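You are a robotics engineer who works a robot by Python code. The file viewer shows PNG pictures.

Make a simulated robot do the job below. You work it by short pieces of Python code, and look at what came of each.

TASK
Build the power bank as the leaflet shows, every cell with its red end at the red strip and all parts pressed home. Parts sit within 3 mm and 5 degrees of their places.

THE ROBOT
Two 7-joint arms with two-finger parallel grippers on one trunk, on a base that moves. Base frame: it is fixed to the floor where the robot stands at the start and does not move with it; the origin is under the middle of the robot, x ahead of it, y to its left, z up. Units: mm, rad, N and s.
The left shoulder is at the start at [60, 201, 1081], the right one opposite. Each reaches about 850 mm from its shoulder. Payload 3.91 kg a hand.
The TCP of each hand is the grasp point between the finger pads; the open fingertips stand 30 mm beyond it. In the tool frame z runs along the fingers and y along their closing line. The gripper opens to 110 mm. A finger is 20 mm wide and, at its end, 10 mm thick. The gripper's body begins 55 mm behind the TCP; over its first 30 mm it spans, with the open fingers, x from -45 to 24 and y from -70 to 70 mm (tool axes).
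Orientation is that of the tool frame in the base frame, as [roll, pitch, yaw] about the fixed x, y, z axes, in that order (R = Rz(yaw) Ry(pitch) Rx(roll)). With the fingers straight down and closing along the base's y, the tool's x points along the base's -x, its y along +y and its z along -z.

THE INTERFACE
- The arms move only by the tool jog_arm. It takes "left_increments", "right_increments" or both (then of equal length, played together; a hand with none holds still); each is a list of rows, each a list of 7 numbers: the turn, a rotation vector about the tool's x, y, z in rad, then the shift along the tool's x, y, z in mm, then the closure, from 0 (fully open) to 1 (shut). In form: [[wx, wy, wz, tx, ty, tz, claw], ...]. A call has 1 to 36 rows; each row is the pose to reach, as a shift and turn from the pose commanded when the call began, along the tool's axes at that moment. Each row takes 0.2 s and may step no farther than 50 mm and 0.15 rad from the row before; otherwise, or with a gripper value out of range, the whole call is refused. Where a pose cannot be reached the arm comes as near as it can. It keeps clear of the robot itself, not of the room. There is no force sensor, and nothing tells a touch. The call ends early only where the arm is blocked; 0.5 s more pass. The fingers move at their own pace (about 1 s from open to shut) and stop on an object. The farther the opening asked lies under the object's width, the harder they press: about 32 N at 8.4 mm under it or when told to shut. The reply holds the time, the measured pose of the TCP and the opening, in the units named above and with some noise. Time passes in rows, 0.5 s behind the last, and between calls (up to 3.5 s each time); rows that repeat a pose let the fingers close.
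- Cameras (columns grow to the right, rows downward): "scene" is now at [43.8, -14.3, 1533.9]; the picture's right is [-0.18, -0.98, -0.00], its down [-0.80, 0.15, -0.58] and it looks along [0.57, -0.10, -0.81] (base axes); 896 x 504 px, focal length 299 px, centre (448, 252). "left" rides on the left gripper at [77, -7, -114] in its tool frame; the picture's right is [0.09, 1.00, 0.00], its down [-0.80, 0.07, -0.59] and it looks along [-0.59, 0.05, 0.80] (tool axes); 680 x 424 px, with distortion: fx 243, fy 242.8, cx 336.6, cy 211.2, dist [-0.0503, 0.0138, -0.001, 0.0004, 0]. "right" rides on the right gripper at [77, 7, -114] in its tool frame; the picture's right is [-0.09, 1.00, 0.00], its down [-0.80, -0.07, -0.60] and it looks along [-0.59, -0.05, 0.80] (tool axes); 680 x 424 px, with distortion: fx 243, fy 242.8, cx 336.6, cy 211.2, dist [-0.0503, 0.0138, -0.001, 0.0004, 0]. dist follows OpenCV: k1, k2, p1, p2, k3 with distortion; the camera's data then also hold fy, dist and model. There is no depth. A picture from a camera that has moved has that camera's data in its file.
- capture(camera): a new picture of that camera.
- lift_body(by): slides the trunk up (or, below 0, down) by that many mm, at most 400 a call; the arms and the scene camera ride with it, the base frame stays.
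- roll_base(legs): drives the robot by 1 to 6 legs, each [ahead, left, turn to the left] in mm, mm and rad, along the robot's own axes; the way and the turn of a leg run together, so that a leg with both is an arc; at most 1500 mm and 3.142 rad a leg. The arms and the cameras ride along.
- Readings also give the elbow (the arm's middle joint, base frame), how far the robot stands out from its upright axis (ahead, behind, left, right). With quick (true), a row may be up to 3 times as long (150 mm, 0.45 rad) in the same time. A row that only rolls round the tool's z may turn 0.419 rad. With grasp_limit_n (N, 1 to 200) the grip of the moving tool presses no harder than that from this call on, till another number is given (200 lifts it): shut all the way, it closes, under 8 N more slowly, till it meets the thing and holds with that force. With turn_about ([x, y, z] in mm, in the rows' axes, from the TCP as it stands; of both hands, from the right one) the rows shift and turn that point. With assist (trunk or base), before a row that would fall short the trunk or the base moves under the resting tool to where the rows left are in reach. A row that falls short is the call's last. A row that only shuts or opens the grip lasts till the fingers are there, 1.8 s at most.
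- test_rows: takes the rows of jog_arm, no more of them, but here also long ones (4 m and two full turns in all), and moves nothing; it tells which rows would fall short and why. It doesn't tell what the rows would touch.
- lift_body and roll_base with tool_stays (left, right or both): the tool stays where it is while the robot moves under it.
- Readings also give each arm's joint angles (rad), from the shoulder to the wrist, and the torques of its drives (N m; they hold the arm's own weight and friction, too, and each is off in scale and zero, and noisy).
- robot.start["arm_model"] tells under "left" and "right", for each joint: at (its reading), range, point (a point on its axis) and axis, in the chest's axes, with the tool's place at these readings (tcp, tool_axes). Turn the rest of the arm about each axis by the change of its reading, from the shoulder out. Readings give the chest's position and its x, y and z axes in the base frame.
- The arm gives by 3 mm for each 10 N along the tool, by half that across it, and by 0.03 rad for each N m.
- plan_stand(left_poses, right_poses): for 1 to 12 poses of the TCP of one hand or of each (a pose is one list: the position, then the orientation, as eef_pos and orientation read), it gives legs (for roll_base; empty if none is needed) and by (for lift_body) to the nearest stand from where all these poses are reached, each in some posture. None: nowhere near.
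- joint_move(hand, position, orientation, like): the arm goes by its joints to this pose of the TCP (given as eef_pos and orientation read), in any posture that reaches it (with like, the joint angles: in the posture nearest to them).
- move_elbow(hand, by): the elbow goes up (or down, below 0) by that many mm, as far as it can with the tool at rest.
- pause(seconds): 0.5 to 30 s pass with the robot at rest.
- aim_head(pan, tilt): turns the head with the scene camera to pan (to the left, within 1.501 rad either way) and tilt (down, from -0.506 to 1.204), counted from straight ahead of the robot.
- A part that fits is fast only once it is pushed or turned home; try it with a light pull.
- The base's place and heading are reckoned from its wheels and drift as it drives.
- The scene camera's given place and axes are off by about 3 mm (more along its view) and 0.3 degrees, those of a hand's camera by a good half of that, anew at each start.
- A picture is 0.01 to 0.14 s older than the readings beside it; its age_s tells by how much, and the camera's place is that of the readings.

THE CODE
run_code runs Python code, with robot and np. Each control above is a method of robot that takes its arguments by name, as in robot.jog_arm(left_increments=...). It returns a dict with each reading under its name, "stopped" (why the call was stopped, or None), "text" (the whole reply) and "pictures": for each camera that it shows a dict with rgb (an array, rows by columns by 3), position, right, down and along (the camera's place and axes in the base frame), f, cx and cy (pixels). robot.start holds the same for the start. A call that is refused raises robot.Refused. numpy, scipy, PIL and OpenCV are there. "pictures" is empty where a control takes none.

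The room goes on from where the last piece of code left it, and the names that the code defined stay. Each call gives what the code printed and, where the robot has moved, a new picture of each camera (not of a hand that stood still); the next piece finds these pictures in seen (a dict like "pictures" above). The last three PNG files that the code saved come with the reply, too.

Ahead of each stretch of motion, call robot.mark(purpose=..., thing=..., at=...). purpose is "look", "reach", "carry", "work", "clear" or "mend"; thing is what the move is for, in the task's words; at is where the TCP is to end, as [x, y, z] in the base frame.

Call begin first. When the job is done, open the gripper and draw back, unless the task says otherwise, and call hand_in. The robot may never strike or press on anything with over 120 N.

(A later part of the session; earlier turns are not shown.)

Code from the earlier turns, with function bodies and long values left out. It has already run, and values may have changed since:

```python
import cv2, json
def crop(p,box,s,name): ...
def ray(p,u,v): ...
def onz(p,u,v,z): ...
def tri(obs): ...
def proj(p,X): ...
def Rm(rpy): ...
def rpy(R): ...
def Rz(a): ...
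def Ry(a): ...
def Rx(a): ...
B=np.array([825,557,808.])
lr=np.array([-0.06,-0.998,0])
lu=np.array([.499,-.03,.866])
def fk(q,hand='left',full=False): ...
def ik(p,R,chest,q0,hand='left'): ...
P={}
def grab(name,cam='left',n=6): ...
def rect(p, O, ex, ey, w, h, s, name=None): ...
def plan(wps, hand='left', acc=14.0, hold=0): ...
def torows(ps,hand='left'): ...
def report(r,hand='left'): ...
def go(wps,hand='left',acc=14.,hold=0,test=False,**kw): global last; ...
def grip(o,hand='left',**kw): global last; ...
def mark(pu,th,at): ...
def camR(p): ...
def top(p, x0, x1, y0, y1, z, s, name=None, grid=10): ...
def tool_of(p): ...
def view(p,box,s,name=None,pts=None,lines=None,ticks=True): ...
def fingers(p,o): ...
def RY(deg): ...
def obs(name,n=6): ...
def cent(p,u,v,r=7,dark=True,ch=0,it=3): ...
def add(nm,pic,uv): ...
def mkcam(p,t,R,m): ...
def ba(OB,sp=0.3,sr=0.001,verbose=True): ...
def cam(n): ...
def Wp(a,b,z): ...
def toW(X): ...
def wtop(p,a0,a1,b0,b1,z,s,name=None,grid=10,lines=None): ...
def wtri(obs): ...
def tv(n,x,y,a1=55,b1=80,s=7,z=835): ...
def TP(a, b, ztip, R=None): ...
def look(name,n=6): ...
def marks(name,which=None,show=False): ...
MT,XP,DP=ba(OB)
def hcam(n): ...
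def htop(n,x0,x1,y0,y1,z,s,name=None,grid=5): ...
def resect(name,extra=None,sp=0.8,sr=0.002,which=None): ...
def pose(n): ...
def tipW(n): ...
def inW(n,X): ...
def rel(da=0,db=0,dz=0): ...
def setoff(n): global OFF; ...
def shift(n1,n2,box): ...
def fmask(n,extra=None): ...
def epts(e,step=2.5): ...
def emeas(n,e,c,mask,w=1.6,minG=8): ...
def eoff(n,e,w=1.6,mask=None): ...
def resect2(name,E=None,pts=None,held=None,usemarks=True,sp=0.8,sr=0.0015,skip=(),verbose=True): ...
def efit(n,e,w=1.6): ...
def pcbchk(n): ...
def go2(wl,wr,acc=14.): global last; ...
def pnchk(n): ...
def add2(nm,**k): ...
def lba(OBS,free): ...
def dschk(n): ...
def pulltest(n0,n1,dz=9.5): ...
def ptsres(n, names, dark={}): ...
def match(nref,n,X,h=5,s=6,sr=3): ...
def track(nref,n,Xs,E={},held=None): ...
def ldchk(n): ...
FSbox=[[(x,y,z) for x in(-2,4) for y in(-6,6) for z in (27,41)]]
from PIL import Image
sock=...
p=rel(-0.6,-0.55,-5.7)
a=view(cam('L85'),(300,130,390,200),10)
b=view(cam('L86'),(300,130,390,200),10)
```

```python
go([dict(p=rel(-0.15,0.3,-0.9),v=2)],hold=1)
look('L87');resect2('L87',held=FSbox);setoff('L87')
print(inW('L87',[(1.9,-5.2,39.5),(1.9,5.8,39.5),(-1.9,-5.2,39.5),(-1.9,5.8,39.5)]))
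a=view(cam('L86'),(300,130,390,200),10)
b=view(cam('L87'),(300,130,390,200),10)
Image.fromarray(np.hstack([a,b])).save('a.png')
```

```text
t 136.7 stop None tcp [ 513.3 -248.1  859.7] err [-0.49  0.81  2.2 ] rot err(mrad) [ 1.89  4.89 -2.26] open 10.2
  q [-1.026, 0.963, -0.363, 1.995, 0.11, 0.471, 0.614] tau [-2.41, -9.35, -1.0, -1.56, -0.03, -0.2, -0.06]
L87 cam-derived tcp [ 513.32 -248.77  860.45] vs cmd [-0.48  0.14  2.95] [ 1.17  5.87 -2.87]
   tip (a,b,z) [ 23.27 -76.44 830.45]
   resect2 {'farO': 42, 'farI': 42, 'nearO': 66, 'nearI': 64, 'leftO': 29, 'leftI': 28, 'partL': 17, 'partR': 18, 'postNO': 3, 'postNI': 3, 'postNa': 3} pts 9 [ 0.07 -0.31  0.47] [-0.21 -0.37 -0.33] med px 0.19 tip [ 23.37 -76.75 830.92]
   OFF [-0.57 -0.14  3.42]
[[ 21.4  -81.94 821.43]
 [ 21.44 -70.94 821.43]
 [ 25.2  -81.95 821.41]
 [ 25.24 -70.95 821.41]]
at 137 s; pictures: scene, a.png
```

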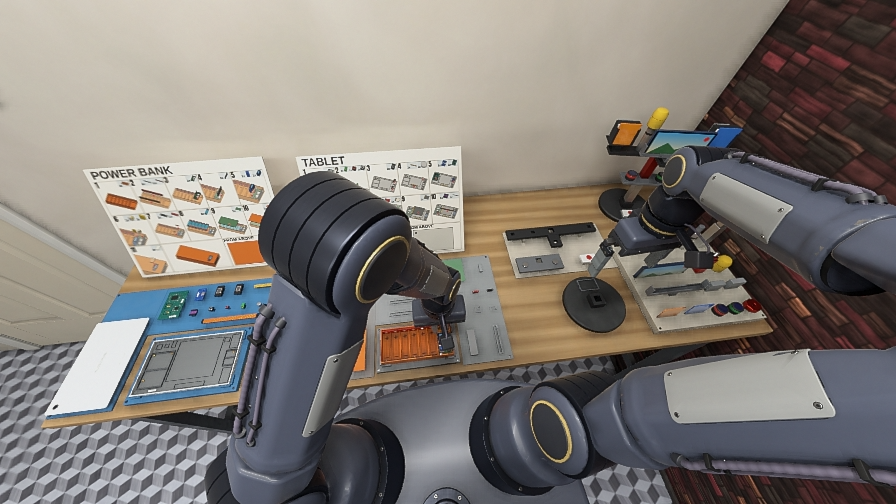

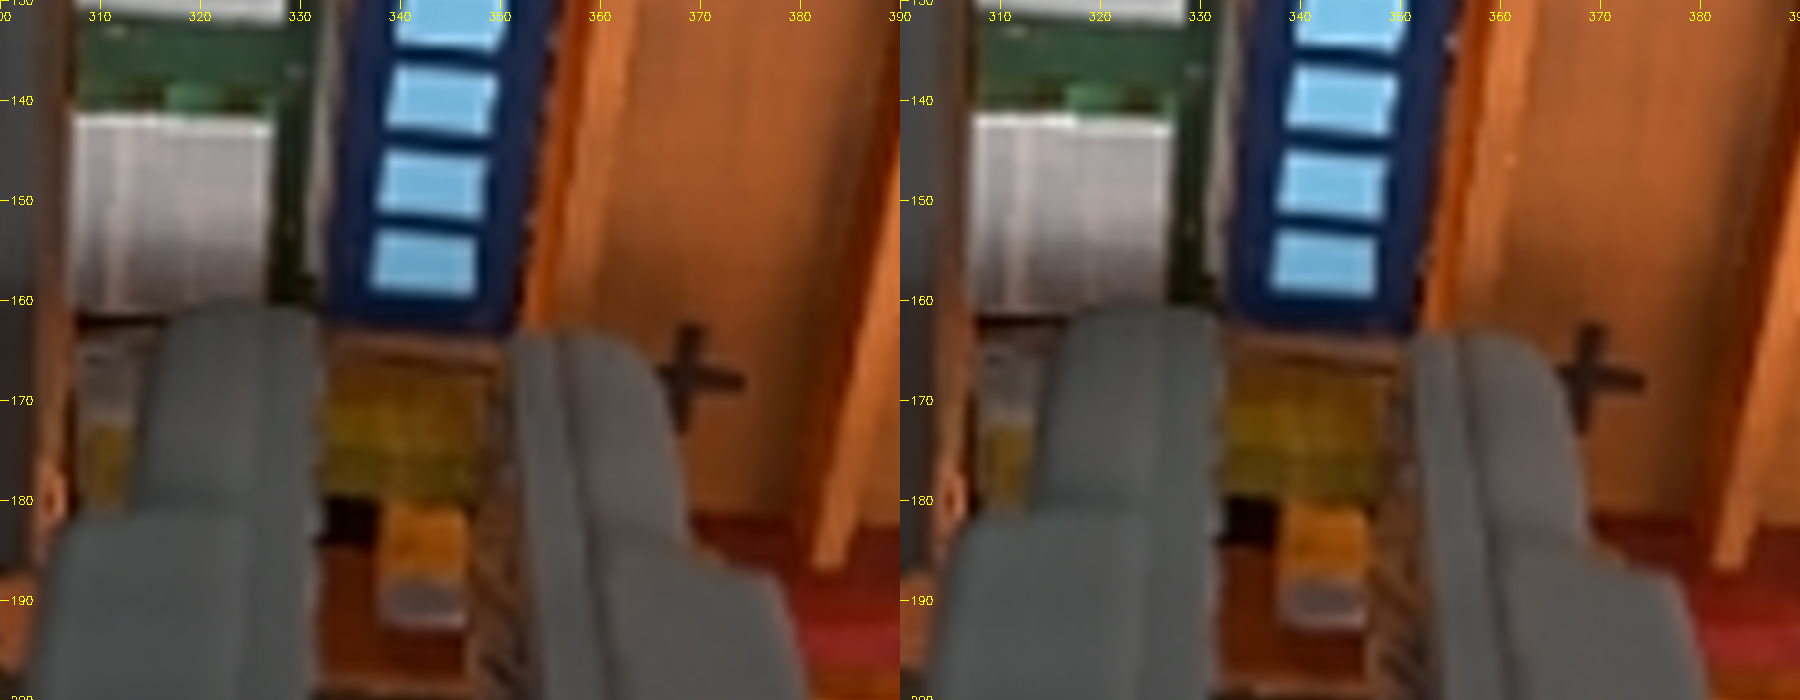

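```python
mark('clear','fuse',rel(0,0,1.0))
go([dict(p=rel(0,0,1.0),v=2)])
grip(14)
look('L88');resect2('L88',held=FSbox);setoff('L88')
a=view(cam('L87'),(300,130,390,200),10)
b=view(cam('L88'),(300,130,390,200),10)
Image.fromarray(np.hstack([a,b])).save('a.png')
```

```text
t 137.1 stop None tcp [ 513.4 -248.3  859.8] err [-0.39  0.61  1.3 ] rot err(mrad) [ 3.89  4.77 -2.26] open 10.2
  q [-1.028, 0.963, -0.363, 1.995, 0.11, 0.473, 0.614] tau [-3.1, -9.73, -0.43, -2.5, 0.12, -0.1, -0.05]
t 137.8 stop None tcp [ 513.5 -248.5  859.8] err [-0.29  0.41  1.3 ] rot err(mrad) [ 4.01  6.77 -2.26] open 14.2
  q [-1.028, 0.965, -0.363, 1.993, 0.11, 0.475, 0.614] tau [-1.86, -10.39, -0.71, -1.58, -0.07, 0.01, -0.11]
L88 cam-derived tcp [ 513.45 -249.09  860.61] vs cmd [-0.34 -0.18  2.11] [ 2.81  6.43 -2.97]
   tip (a,b,z) [ 23.41 -76.7  830.61]
   resect2 {'farO': 44, 'farI': 42, 'nearO': 66, 'nearI': 64, 'leftO': 29, 'leftI': 28, 'partL': 18, 'partR': 18, 'postNO': 3, 'postNI': 3, 'postNa': 3} pts 9 [ 0.04 -1.04  0.27] [ 0.58 -0.69 -2.51] med px 0.1 tip [ 23.53 -77.72 830.88]
   OFF [-0.48 -1.12  2.38]
at 138 s; pictures: scene, left, a.png
```

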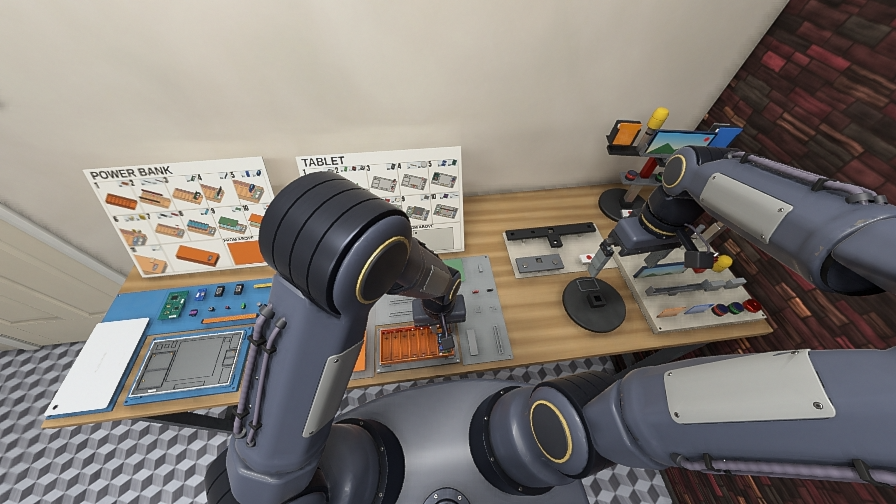

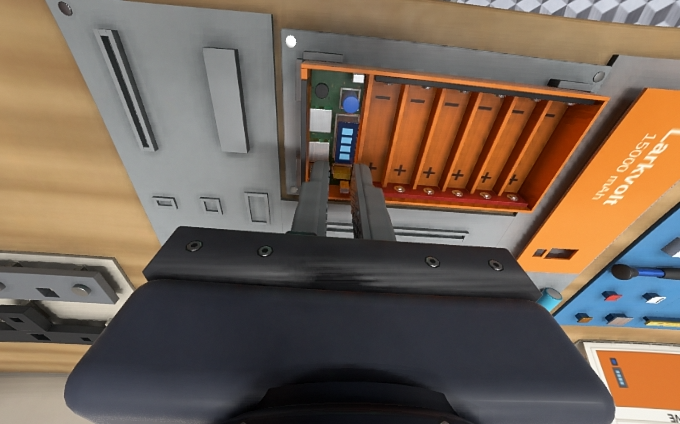

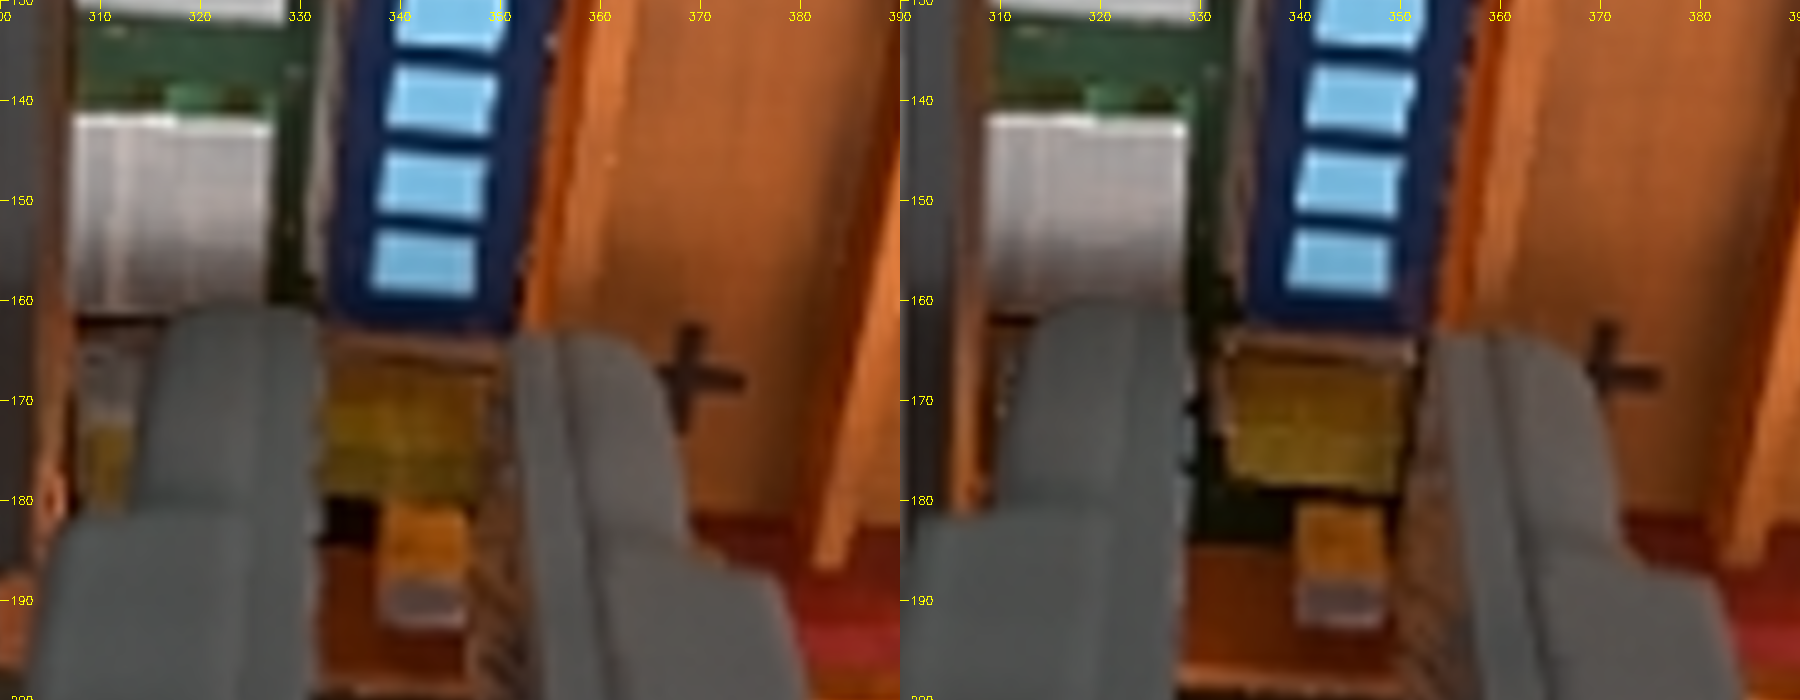

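```python
print(onz(cam('L88'),[(339.7,190),(348.3,190.5)],830.8) if True else '')
OFF=np.array([-0.8,-0.3,2.2])
mark('work','fuse',TP(24.6,-85.6,831.2))
go([dict(p=TP(23.6,-77.7,836.5),v=6,b=1.5,o=14),dict(p=TP(24.6,-85.6,836.0),o=0,v=4)],hold=0,grasp_limit_n=20)
look('L89');resect2('L89');setoff('L89')
a=view(cam('L88'),(300,130,390,200),10)
b=view(cam('L89'),(300,130,390,200),10)
Image.fromarray(np.hstack([a,b])).save('a.png')
```

```text
Traceback (most recent call last):
  File "code107", line 1, in <module>
    print(onz(cam('L88'),[(339.7,190),(348.3,190.5)],830.8) if True else '')
          ~~~^^^^^^^^^^^^^^^^^^^^^^^^^^^^^^^^^^^^^^^^^^^^^^
TypeError: onz() missing 1 required positional argument: 'z'
at 138 s; pictures: none, as the robot has not moved
```

```python
OFF=np.array([-0.8,-0.3,2.2])
mark('work','fuse',TP(24.6,-85.6,831.2))
go([dict(p=TP(23.6,-77.7,836.5),v=6,b=1.5,o=14),dict(p=TP(24.6,-85.6,836.0),o=0,v=4)],hold=0,grasp_limit_n=20)
look('L89');resect2('L89');setoff('L89')
a=view(cam('L88'),(300,130,390,200),10)
b=view(cam('L89'),(300,130,390,200),10)
Image.fromarray(np.hstack([a,b])).save('a.png')
```

```text
t 139.0 stop None tcp [ 513.  -256.6  865.4] err [-1.72  1.05  1.6 ] rot err(mrad) [ 5.64  0.66 -2.25] open 0.1
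  q [-1.052, 0.962, -0.368, 1.976, 0.11, 0.499, 0.634] tau [-3.04, -10.13, -0.46, -2.19, 0.1, -0.1, -0.01]
L89 cam-derived tcp [ 513.19 -257.77  865.01] vs cmd [-1.54 -0.12  1.21] [ 4.15  0.01 -3.45]
   tip (a,b,z) [ 23.85 -85.34 835.01]
   resect2 {'farO': 47, 'farI': 46, 'nearO': 66, 'nearI': 64, 'leftO': 29, 'leftI': 28, 'partL': 25, 'partR': 25, 'postNO': 3, 'postNI': 3, 'postNa': 3} pts 10 [ 0.58 -0.19  1.71] [ 0.97 -0.41  0.02] med px 0.2 tip [ 24.44 -85.46 836.72]
   OFF [-0.95 -0.15  2.92]
at 139 s; pictures: scene, left, a.png
```

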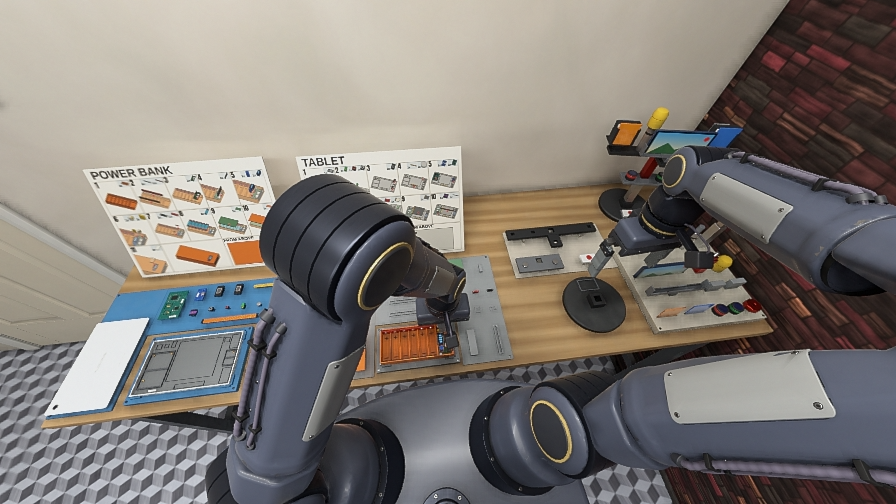

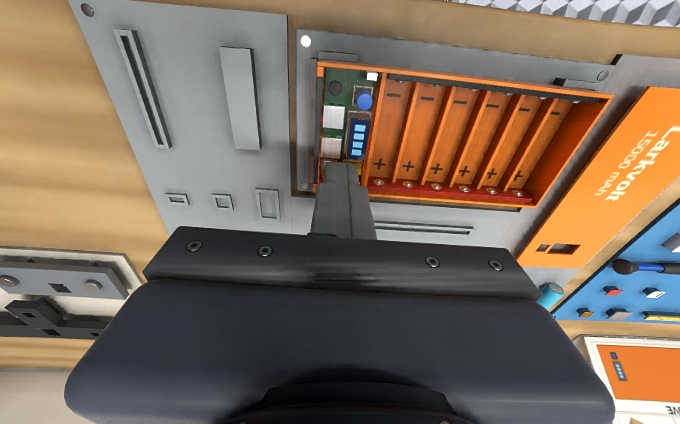

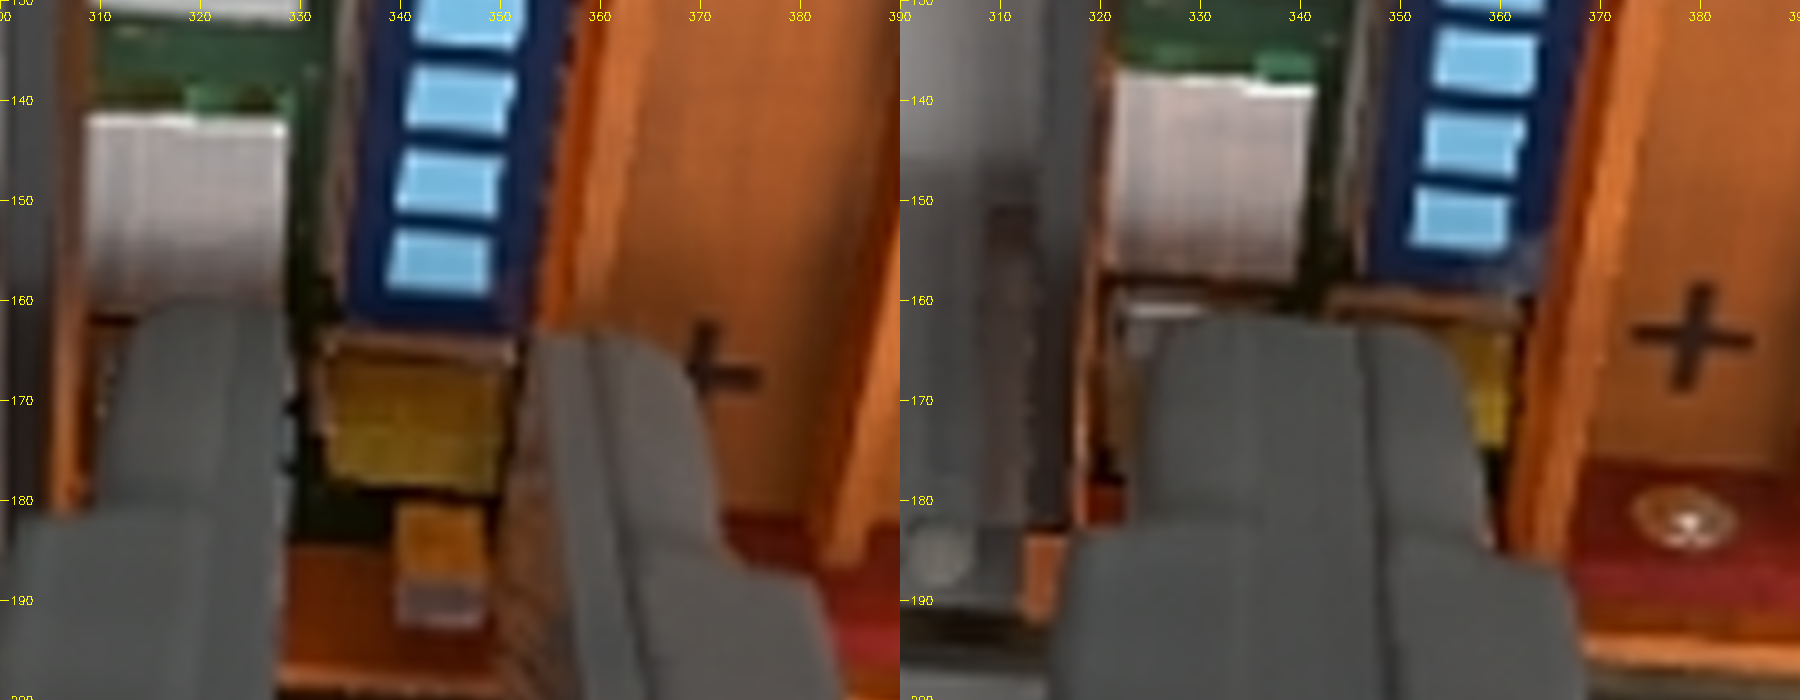

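```python
go([dict(p=rel(0,0.2,-11.4),v=4)],hold=1)
look('L90');resect2('L90');setoff('L90')
a=view(cam('L89'),(300,130,390,200),10)
b=view(cam('L90'),(300,130,390,200),10)
Image.fromarray(np.hstack([a,b])).save('a.png')
```

```text
t 140.5 stop None tcp [ 512.8 -256.7  859.1] err [-1.93  0.75  6.7 ] rot err(mrad) [ 2.83  3.83 -3.26] open 0.1
  q [-1.038, 0.977, -0.36, 1.97, 0.113, 0.487, 0.627] tau [-1.35, -6.24, -0.49, -1.52, 0.04, -0.61, -0.11]
L90 cam-derived tcp [ 513.83 -256.08  860.66] vs cmd [-0.91  1.37  8.26] [ 3.56  3.19 -4.03]
   tip (a,b,z) [ 24.29 -83.64 830.66]
   resect2 {'farO': 47, 'farI': 46, 'nearO': 65, 'nearI': 64, 'leftO': 29, 'leftI': 28, 'partL': 24, 'partR': 23, 'postNO': 3, 'postNI': 3, 'postNa': 3} pts 10 [-0.   -1.96  0.5 ] [-0.54 -0.84  0.07] med px 0.15 tip [ 24.43 -85.61 831.16]
   OFF [-0.98 -0.5   8.76]
at 140 s; pictures: scene, left, a.png
```

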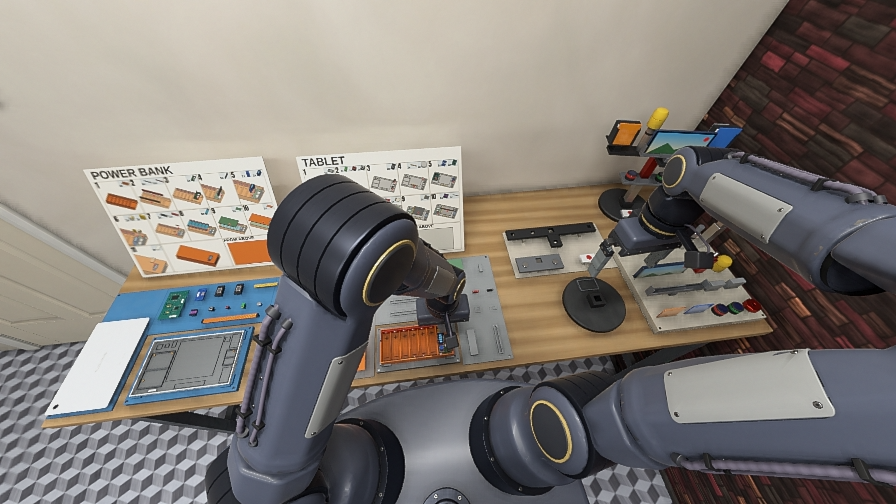

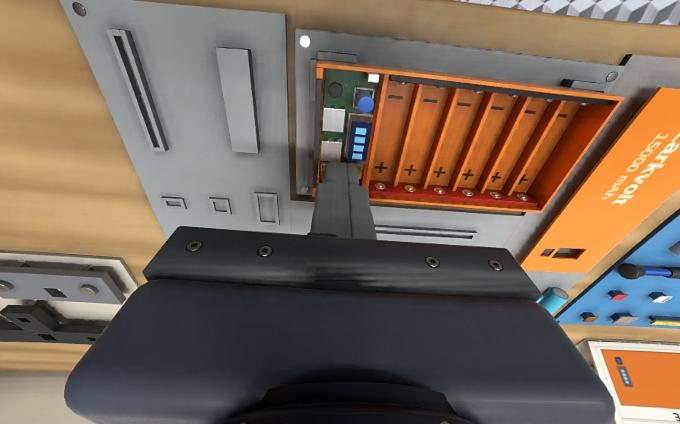

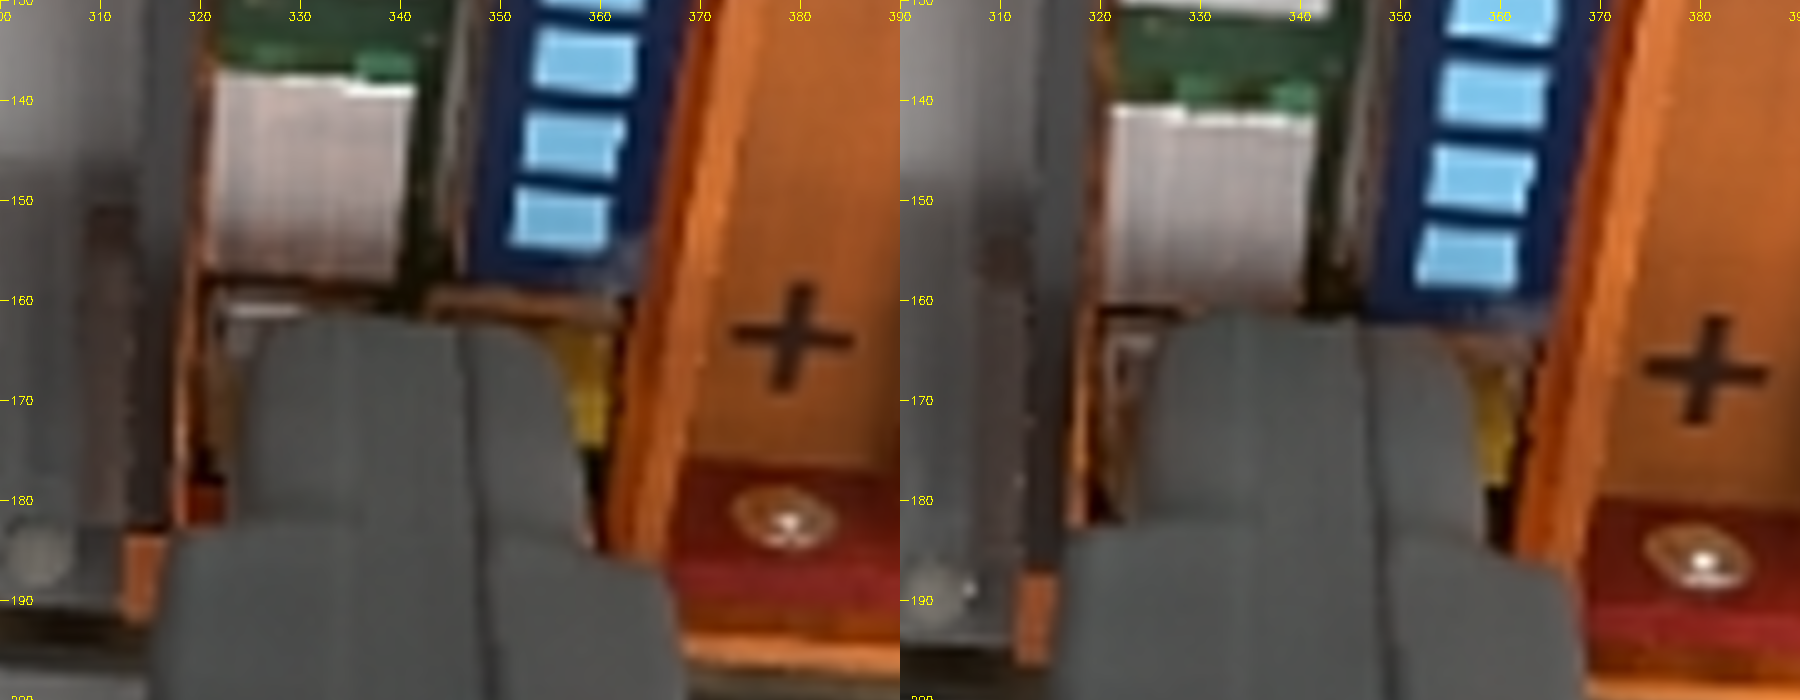

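```python
print(B,lu,lr)
for n in ('L2','L3'):
    Image.fromarray(P[n]['rgb']).resize((1360,848),Image.LANCZOS).save(n+'.png')
print([k for k in P.keys()])
```

```text
[825. 557. 808.] [ 0.5  -0.03  0.87] [-0.06 -1.    0.  ]
['L1', 'S1', 'R1', 'L2', 'S2', 'L3', 'L4', 'L5', 'L6', 'L7', 'L8', 'L9', 'L10', 'L11', 'L12', 'L13', 'L14', 'L15', 'L16', 'L17', 'L18', 'L19', 'L20', 'L21', 'L22', 'L23', 'L24', 'L25', 'L26', 'L27', 'L28', 'L29', 'L30', 'L31', 'L32', 'L33', 'L34', 'L35', 'L36', 'L37', 'L38', 'L39', 'L40', 'R2', 'L41', 'L42', 'L43', 'L44', 'L45', 'L46', 'L47', 'L48', 'L49', 'L50', 'L51', 'L52', 'L53', 'L54', 'L55', 'L56', 'L57', 'L58', 'L59', 'L60', 'L61', 'L62', 'L63', 'L64', 'L65', 'L66', 'L67', 'L68', 'L69', 'L70', 'L71', 'L72', 'L73', 'L74', 'L75', 'L76', 'L77', 'L78', 'L79', 'L80', 'L81', 'L82', 'L83', 'L84', 'L85', 'L86', 'L87', 'L88', 'L89', 'L90']
at 140 s; pictures: L2.png, L3.png
```

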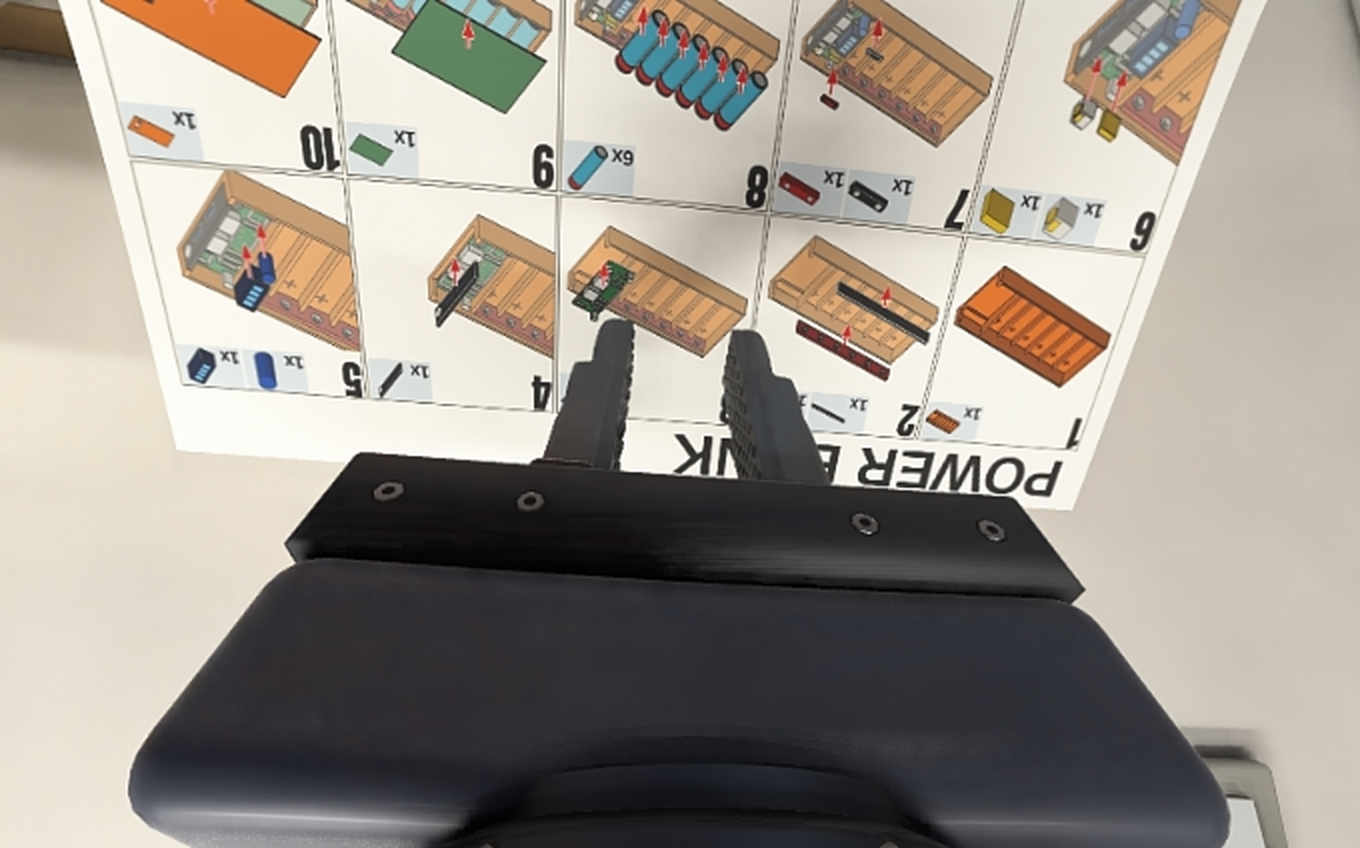

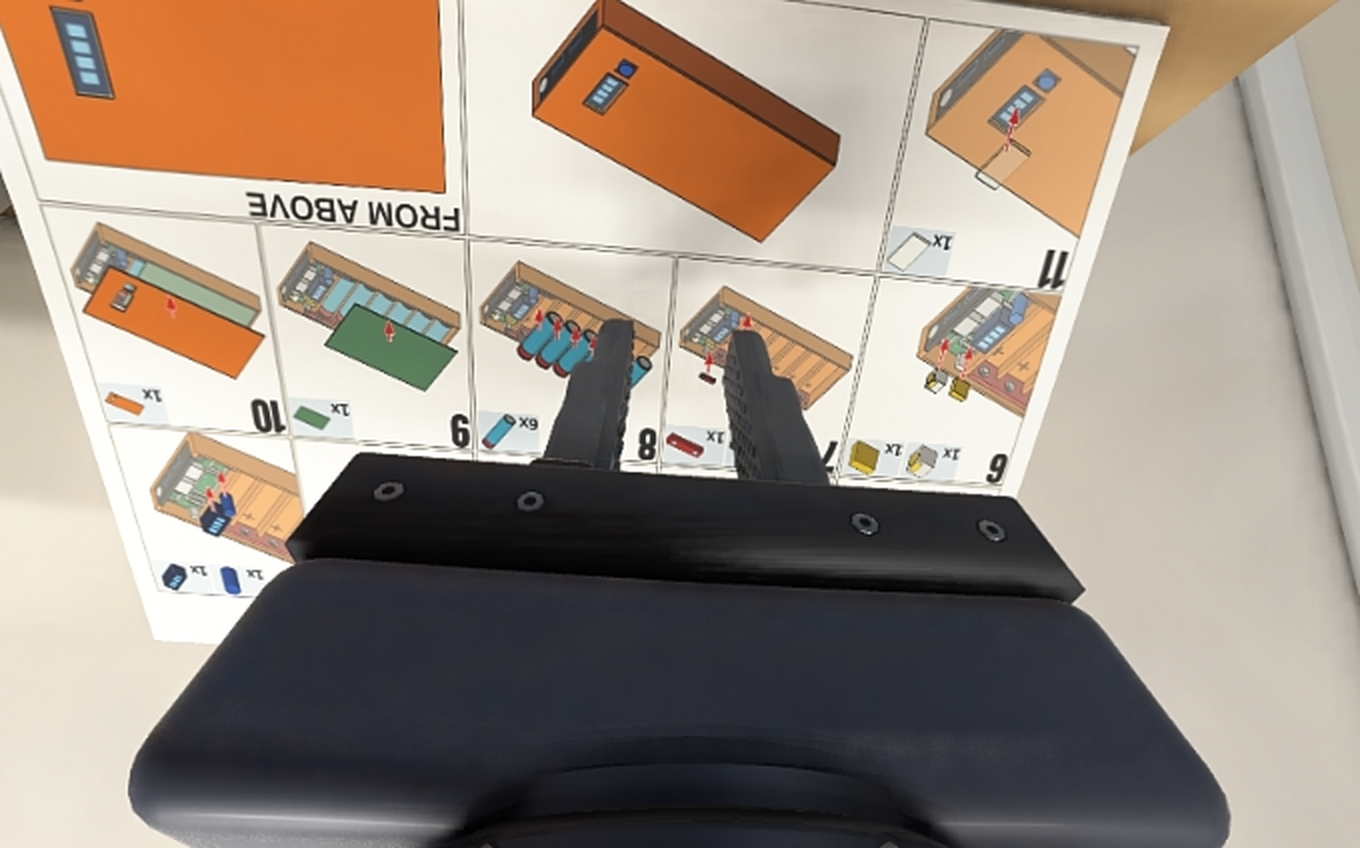

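```python
def uvleaf(p,u,v):
    o,d=ray(p,u,v);n=np.cross(lr,lu);X=o+d*((B-o)@n)/(d@n);return (X-B)@lr,(X-B)@lu
for uv in [(500,5),(385,5),(385,105),(485,115),(280,5),(280,95)]: print(uv,uvleaf(P['L2'],*uv))
a0,h0=uvleaf(P['L2'],485,115)
im=rect(P['L2'],B+h0*lu+a0*lr,lr,-lu,90,85,14,'a.png')
im=rect(P['L2'],B+h0*lu+(a0+78)*lr,lr,-lu,90,85,12,'b.png')
```

```text
(500, 5) (np.float64(97.10877614546457), np.float64(108.46663804868884))
(385, 5) (np.float64(177.56682362116896), np.float64(117.1160854538574))
(385, 105) (np.float64(168.84946048642652), np.float64(180.8514698994802))
(485, 115) (np.float64(89.15094791647986), np.float64(180.40918357042588))
(280, 5) (np.float64(248.85593210264017), np.float64(123.70676700677082))
(280, 95) (np.float64(247.66075221114122), np.float64(180.5238466407484))
at 140 s; pictures: a.png, b.png
```

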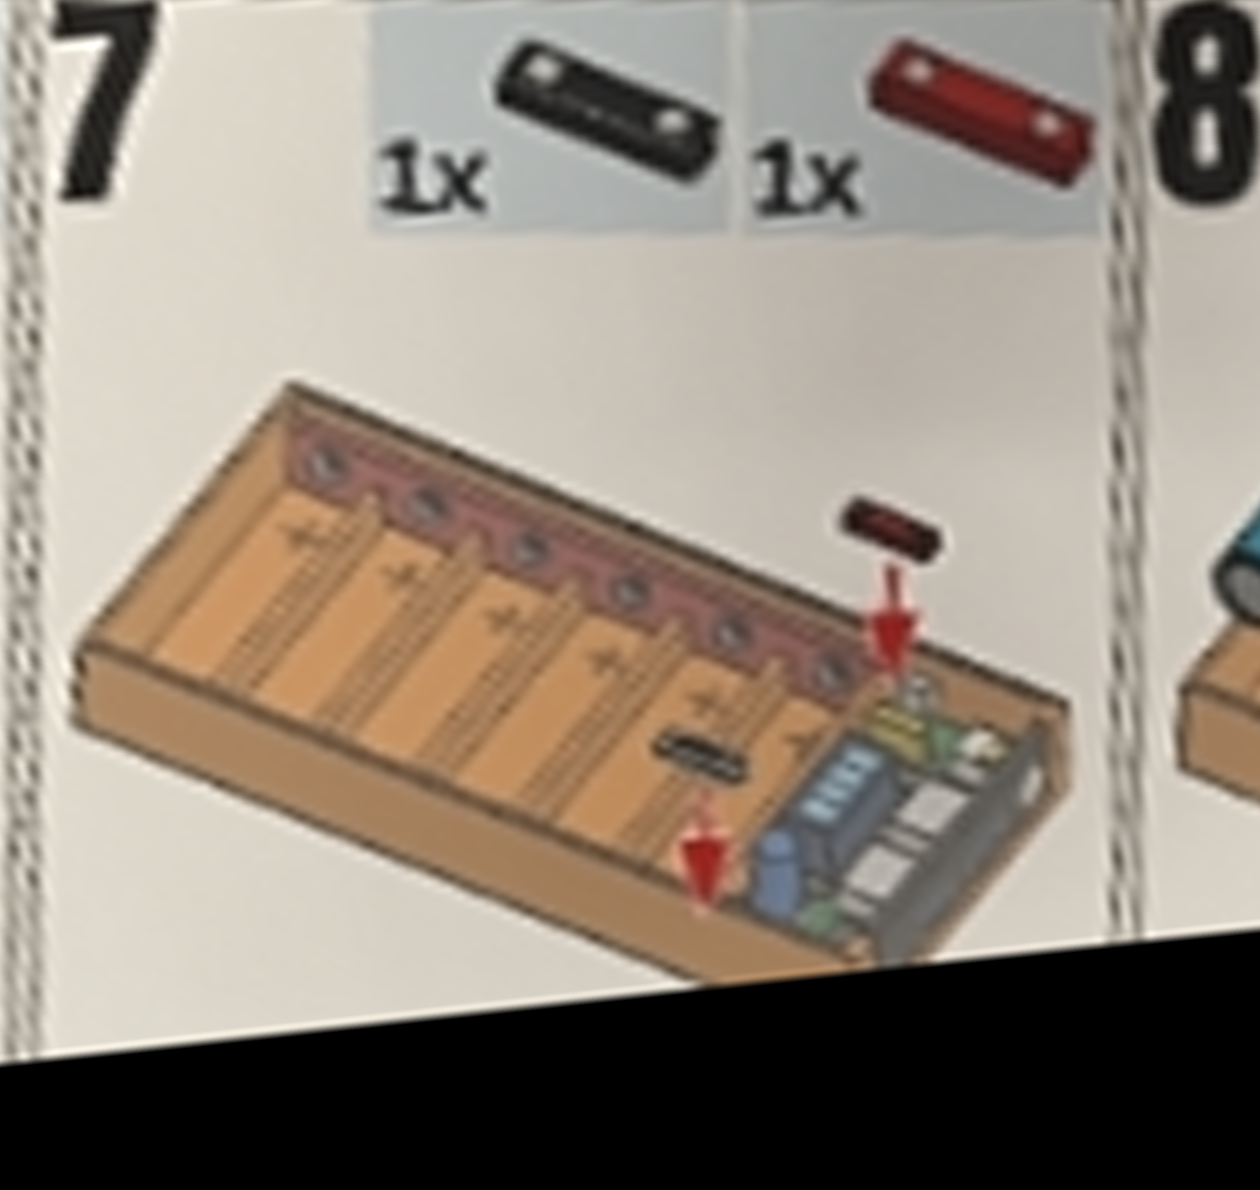

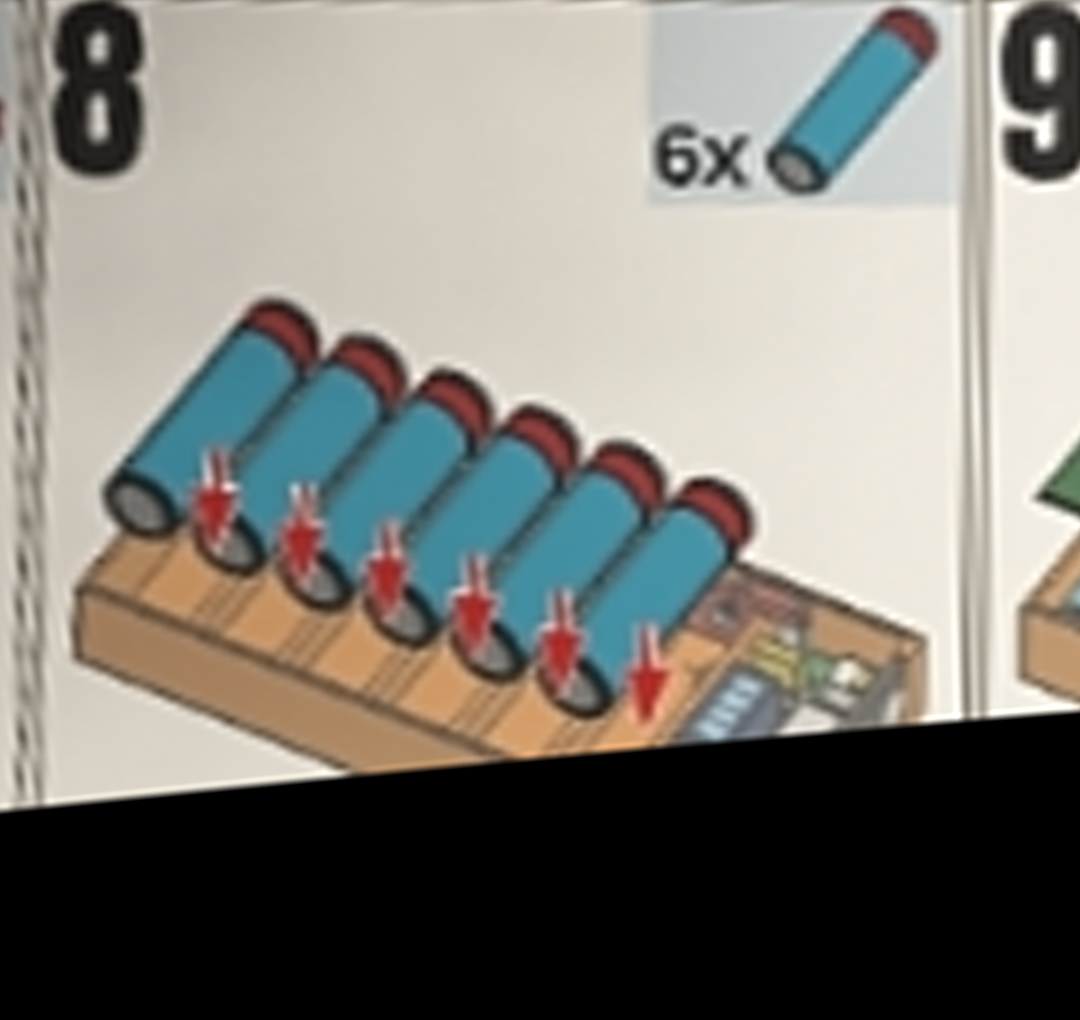

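```python
X=Wp(124.7,-225,814.5)
L=[]
for k in P:
    if k[0]!='L': continue
    c=cam(k);u,v=proj(c,X)[0];d=np.linalg.norm(c['position']-X)
    if 10<u<670 and 10<v<414 and (X-c['position'])@c['along']>0:
        m=fmask(k,None)
        if not m[int(v),int(u)]: L.append((round(d),k,int(u),int(v),toW(c['position']).round()))
L.sort(key=lambda x:x[0])
for l in L[:14]: print(l)
ims=[]
for d,k,u,v,_ in L[:6]:
    ims.append(view(cam(k),(u-30,v-22,u+50,v+23),8))
Image.fromarray(np.vstack([np.hstack(ims[:2]),np.hstack(ims[2:4]),np.hstack(ims[4:6])])).save('a.png')
```

```text
(150, 'L55', 270, 76, array([ 103., -191.,  959.]))
(163, 'L54', 276, 75, array([ 103., -192.,  973.]))
(178, 'L65', 267, 200, array([ 172., -129.,  956.]))
(178, 'L66', 266, 200, array([ 172., -128.,  956.]))
(187, 'L64', 272, 194, array([ 172., -127.,  967.]))
(351, 'L4', 155, 206, array([ -55.,  -26., 1042.]))
(452, 'L1', 221, 55, array([  78.,  -58., 1233.]))
at 140 s; pictures: a.png
```

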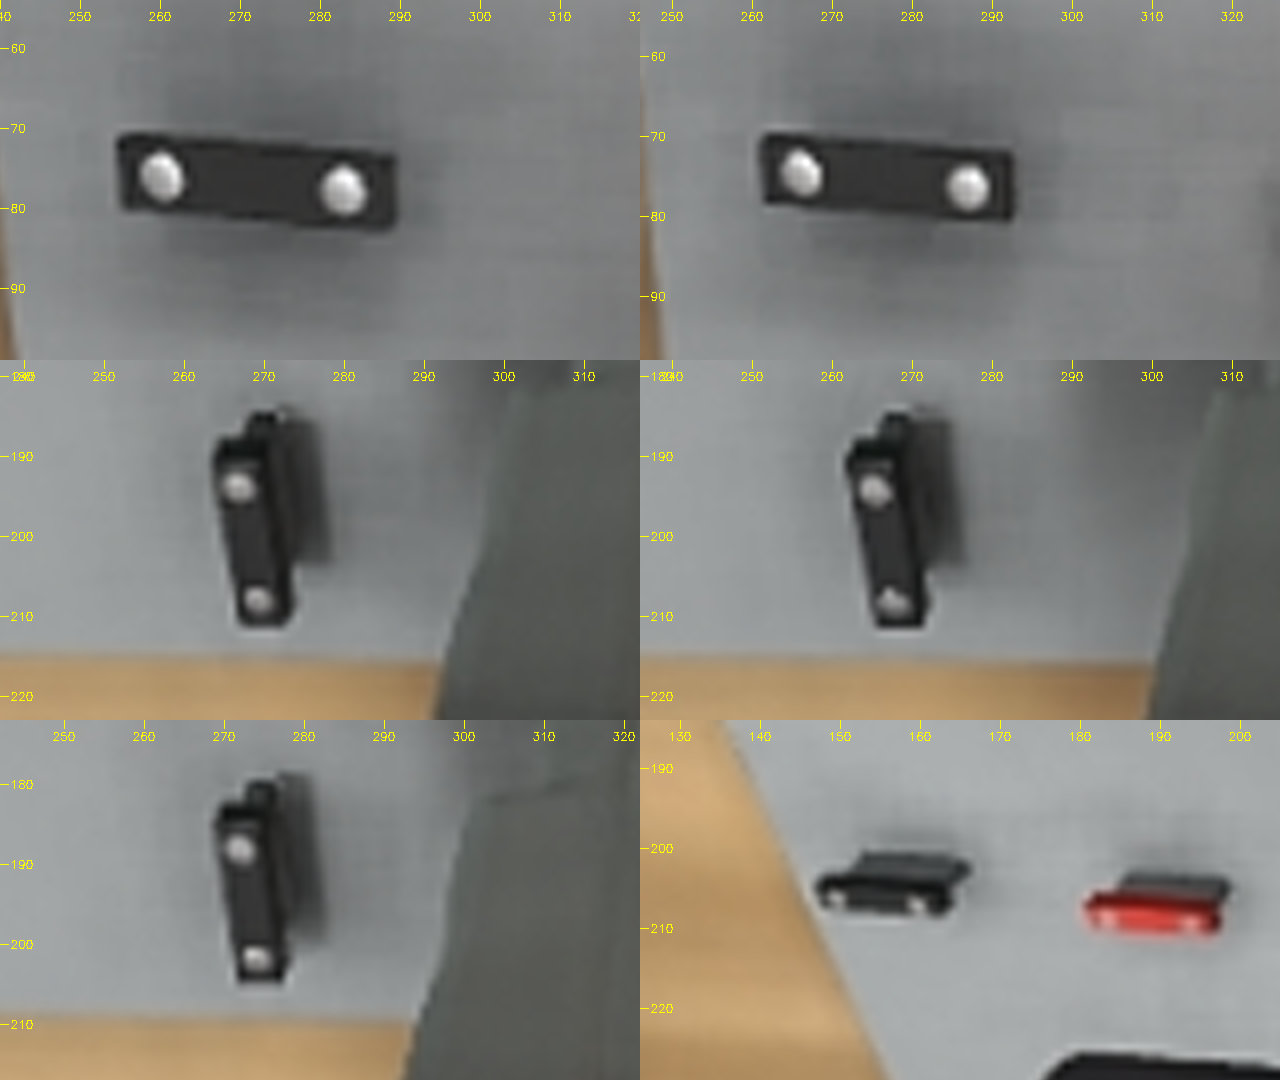

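```python
OFF=np.array([-0.8,0.3,1.8])
p1=TP(124.7,-219.2,826)
mark('reach','black link',TP(124.7,-219.2,812.8))
wps=[dict(p=TP(24.6,-85.6,852),v=14,b=9),dict(p=TP(110,-200,850),R=RY(-84),o=13,b=15),dict(p=p1,R=RY(-90),v=20)]
go(wps,test=True)
go(wps,hold=1)
look('L91')
view(cam('L91'),(290,110,390,200),10,'a.png');
```

```text
18 rows: every row is in reach
t 144.5 stop None tcp [ 604.5 -397.1  855.3] err [-2.22  0.45  1.1 ] rot err(mrad) [ 5.89 -1.95 -1.46] open 13.1
  q [-0.787, 1.265, 0.04, 1.269, -0.365, 0.901, -0.553] tau [-4.12, -15.91, 1.29, -3.7, -0.05, -0.07, -0.03]
L91 cam-derived tcp [ 605.2  -397.36  854.91] vs cmd [-1.52  0.2   0.71] [ 6.35 -1.04 -0.48]
   tip (a,b,z) [ 124.01 -219.15  824.92]
at 145 s; pictures: scene, left, a.png
```

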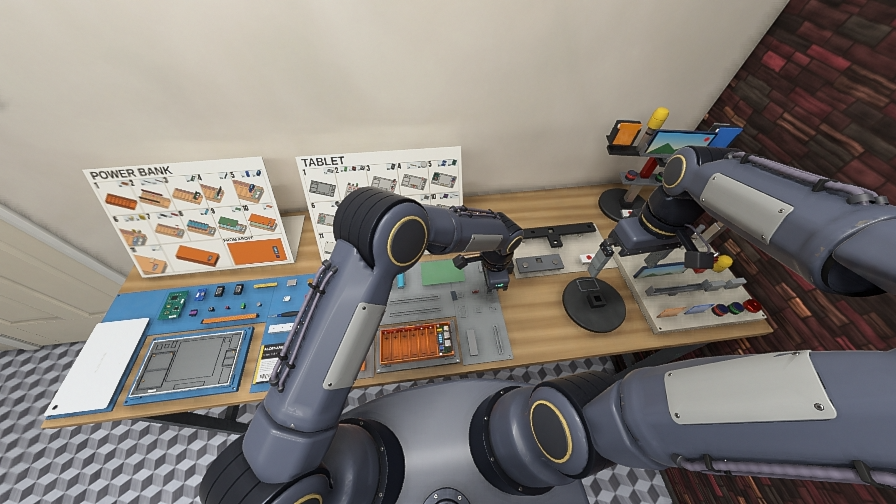

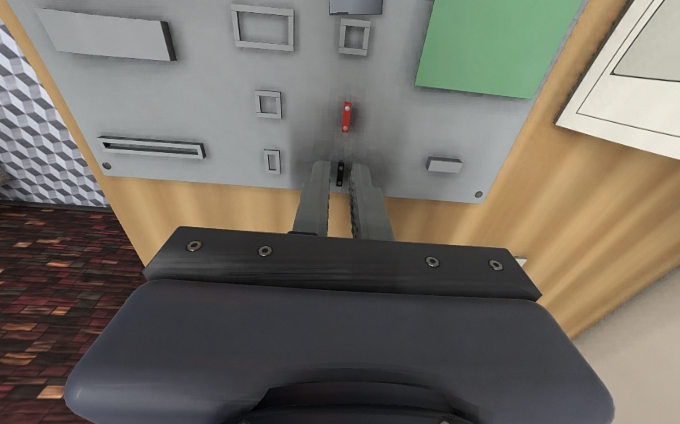

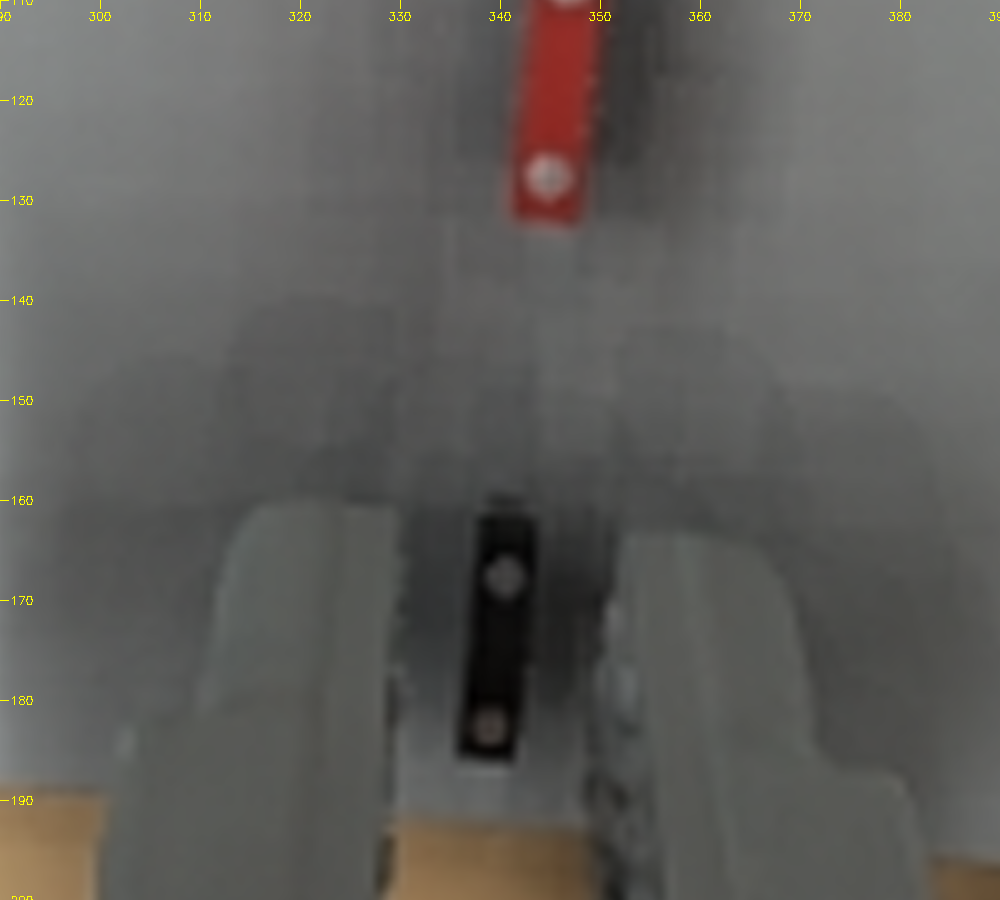

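```python
def blob(n,X,r=4):
    c=cam(n);u,v=proj(c,X)[0]
    g=P[n]['rgb'].astype(float).min(2)
    for it in range(4):
        x0,y0=int(round(u)),int(round(v))
        yy,xx=np.mgrid[y0-r:y0+r+1,x0-r:x0+r+1]
        w=g[y0-r:y0+r+1,x0-r:x0+r+1].copy()
        d=np.hypot(xx-u,yy-v);rad=243*1.75/((X-c['position'])@c['along'])
        ins=d<rad+0.3
        lo=np.percentile(w[ins],8);hi=np.percentile(w[ins],80)
        w=np.clip((w-lo)/(hi-lo+1e-6)*1.6-0.3,0,1)*ins
        u,v=(w*xx).sum()/w.sum(),(w*yy).sum()/w.sum()
    return (u,v)
RV={'r1':Wp(124.8,-179,814.8),'r2':Wp(124.7,-191,814.8),'k1':Wp(124.8,-219,814.8),'k2':Wp(124.7,-231,814.8)}
OBS={k:{} for k in RV};ims=[]
pics=['L54','L55','L64','L65','L91']
for n in pics:
    m=fmask(n);row=[]
    for k,X in RV.items():
        u,v=proj(cam(n),X)[0]
        uv=blob(n,X);ok=not m[int(v),int(u)] or n=='L91'
        if ok: OBS[k][n]=uv
        im=view(cam(n),(u-8,v-8,u+8,v+8),12,ticks=False)
        cv2.circle(im,(int((uv[0]-u+8)*12),int((uv[1]-v+8)*12)),3,(0,255,0) if ok else (255,0,0),-1);row.append(cv2.resize(im,(192,192)))
    ims.append(np.hstack(row))
Image.fromarray(np.vstack(ims)).save('a.png')
print({n:n in DP for n in pics})
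```

```text
{'L54': True, 'L55': False, 'L64': True, 'L65': True, 'L91': False}
at 145 s; pictures: a.png
```

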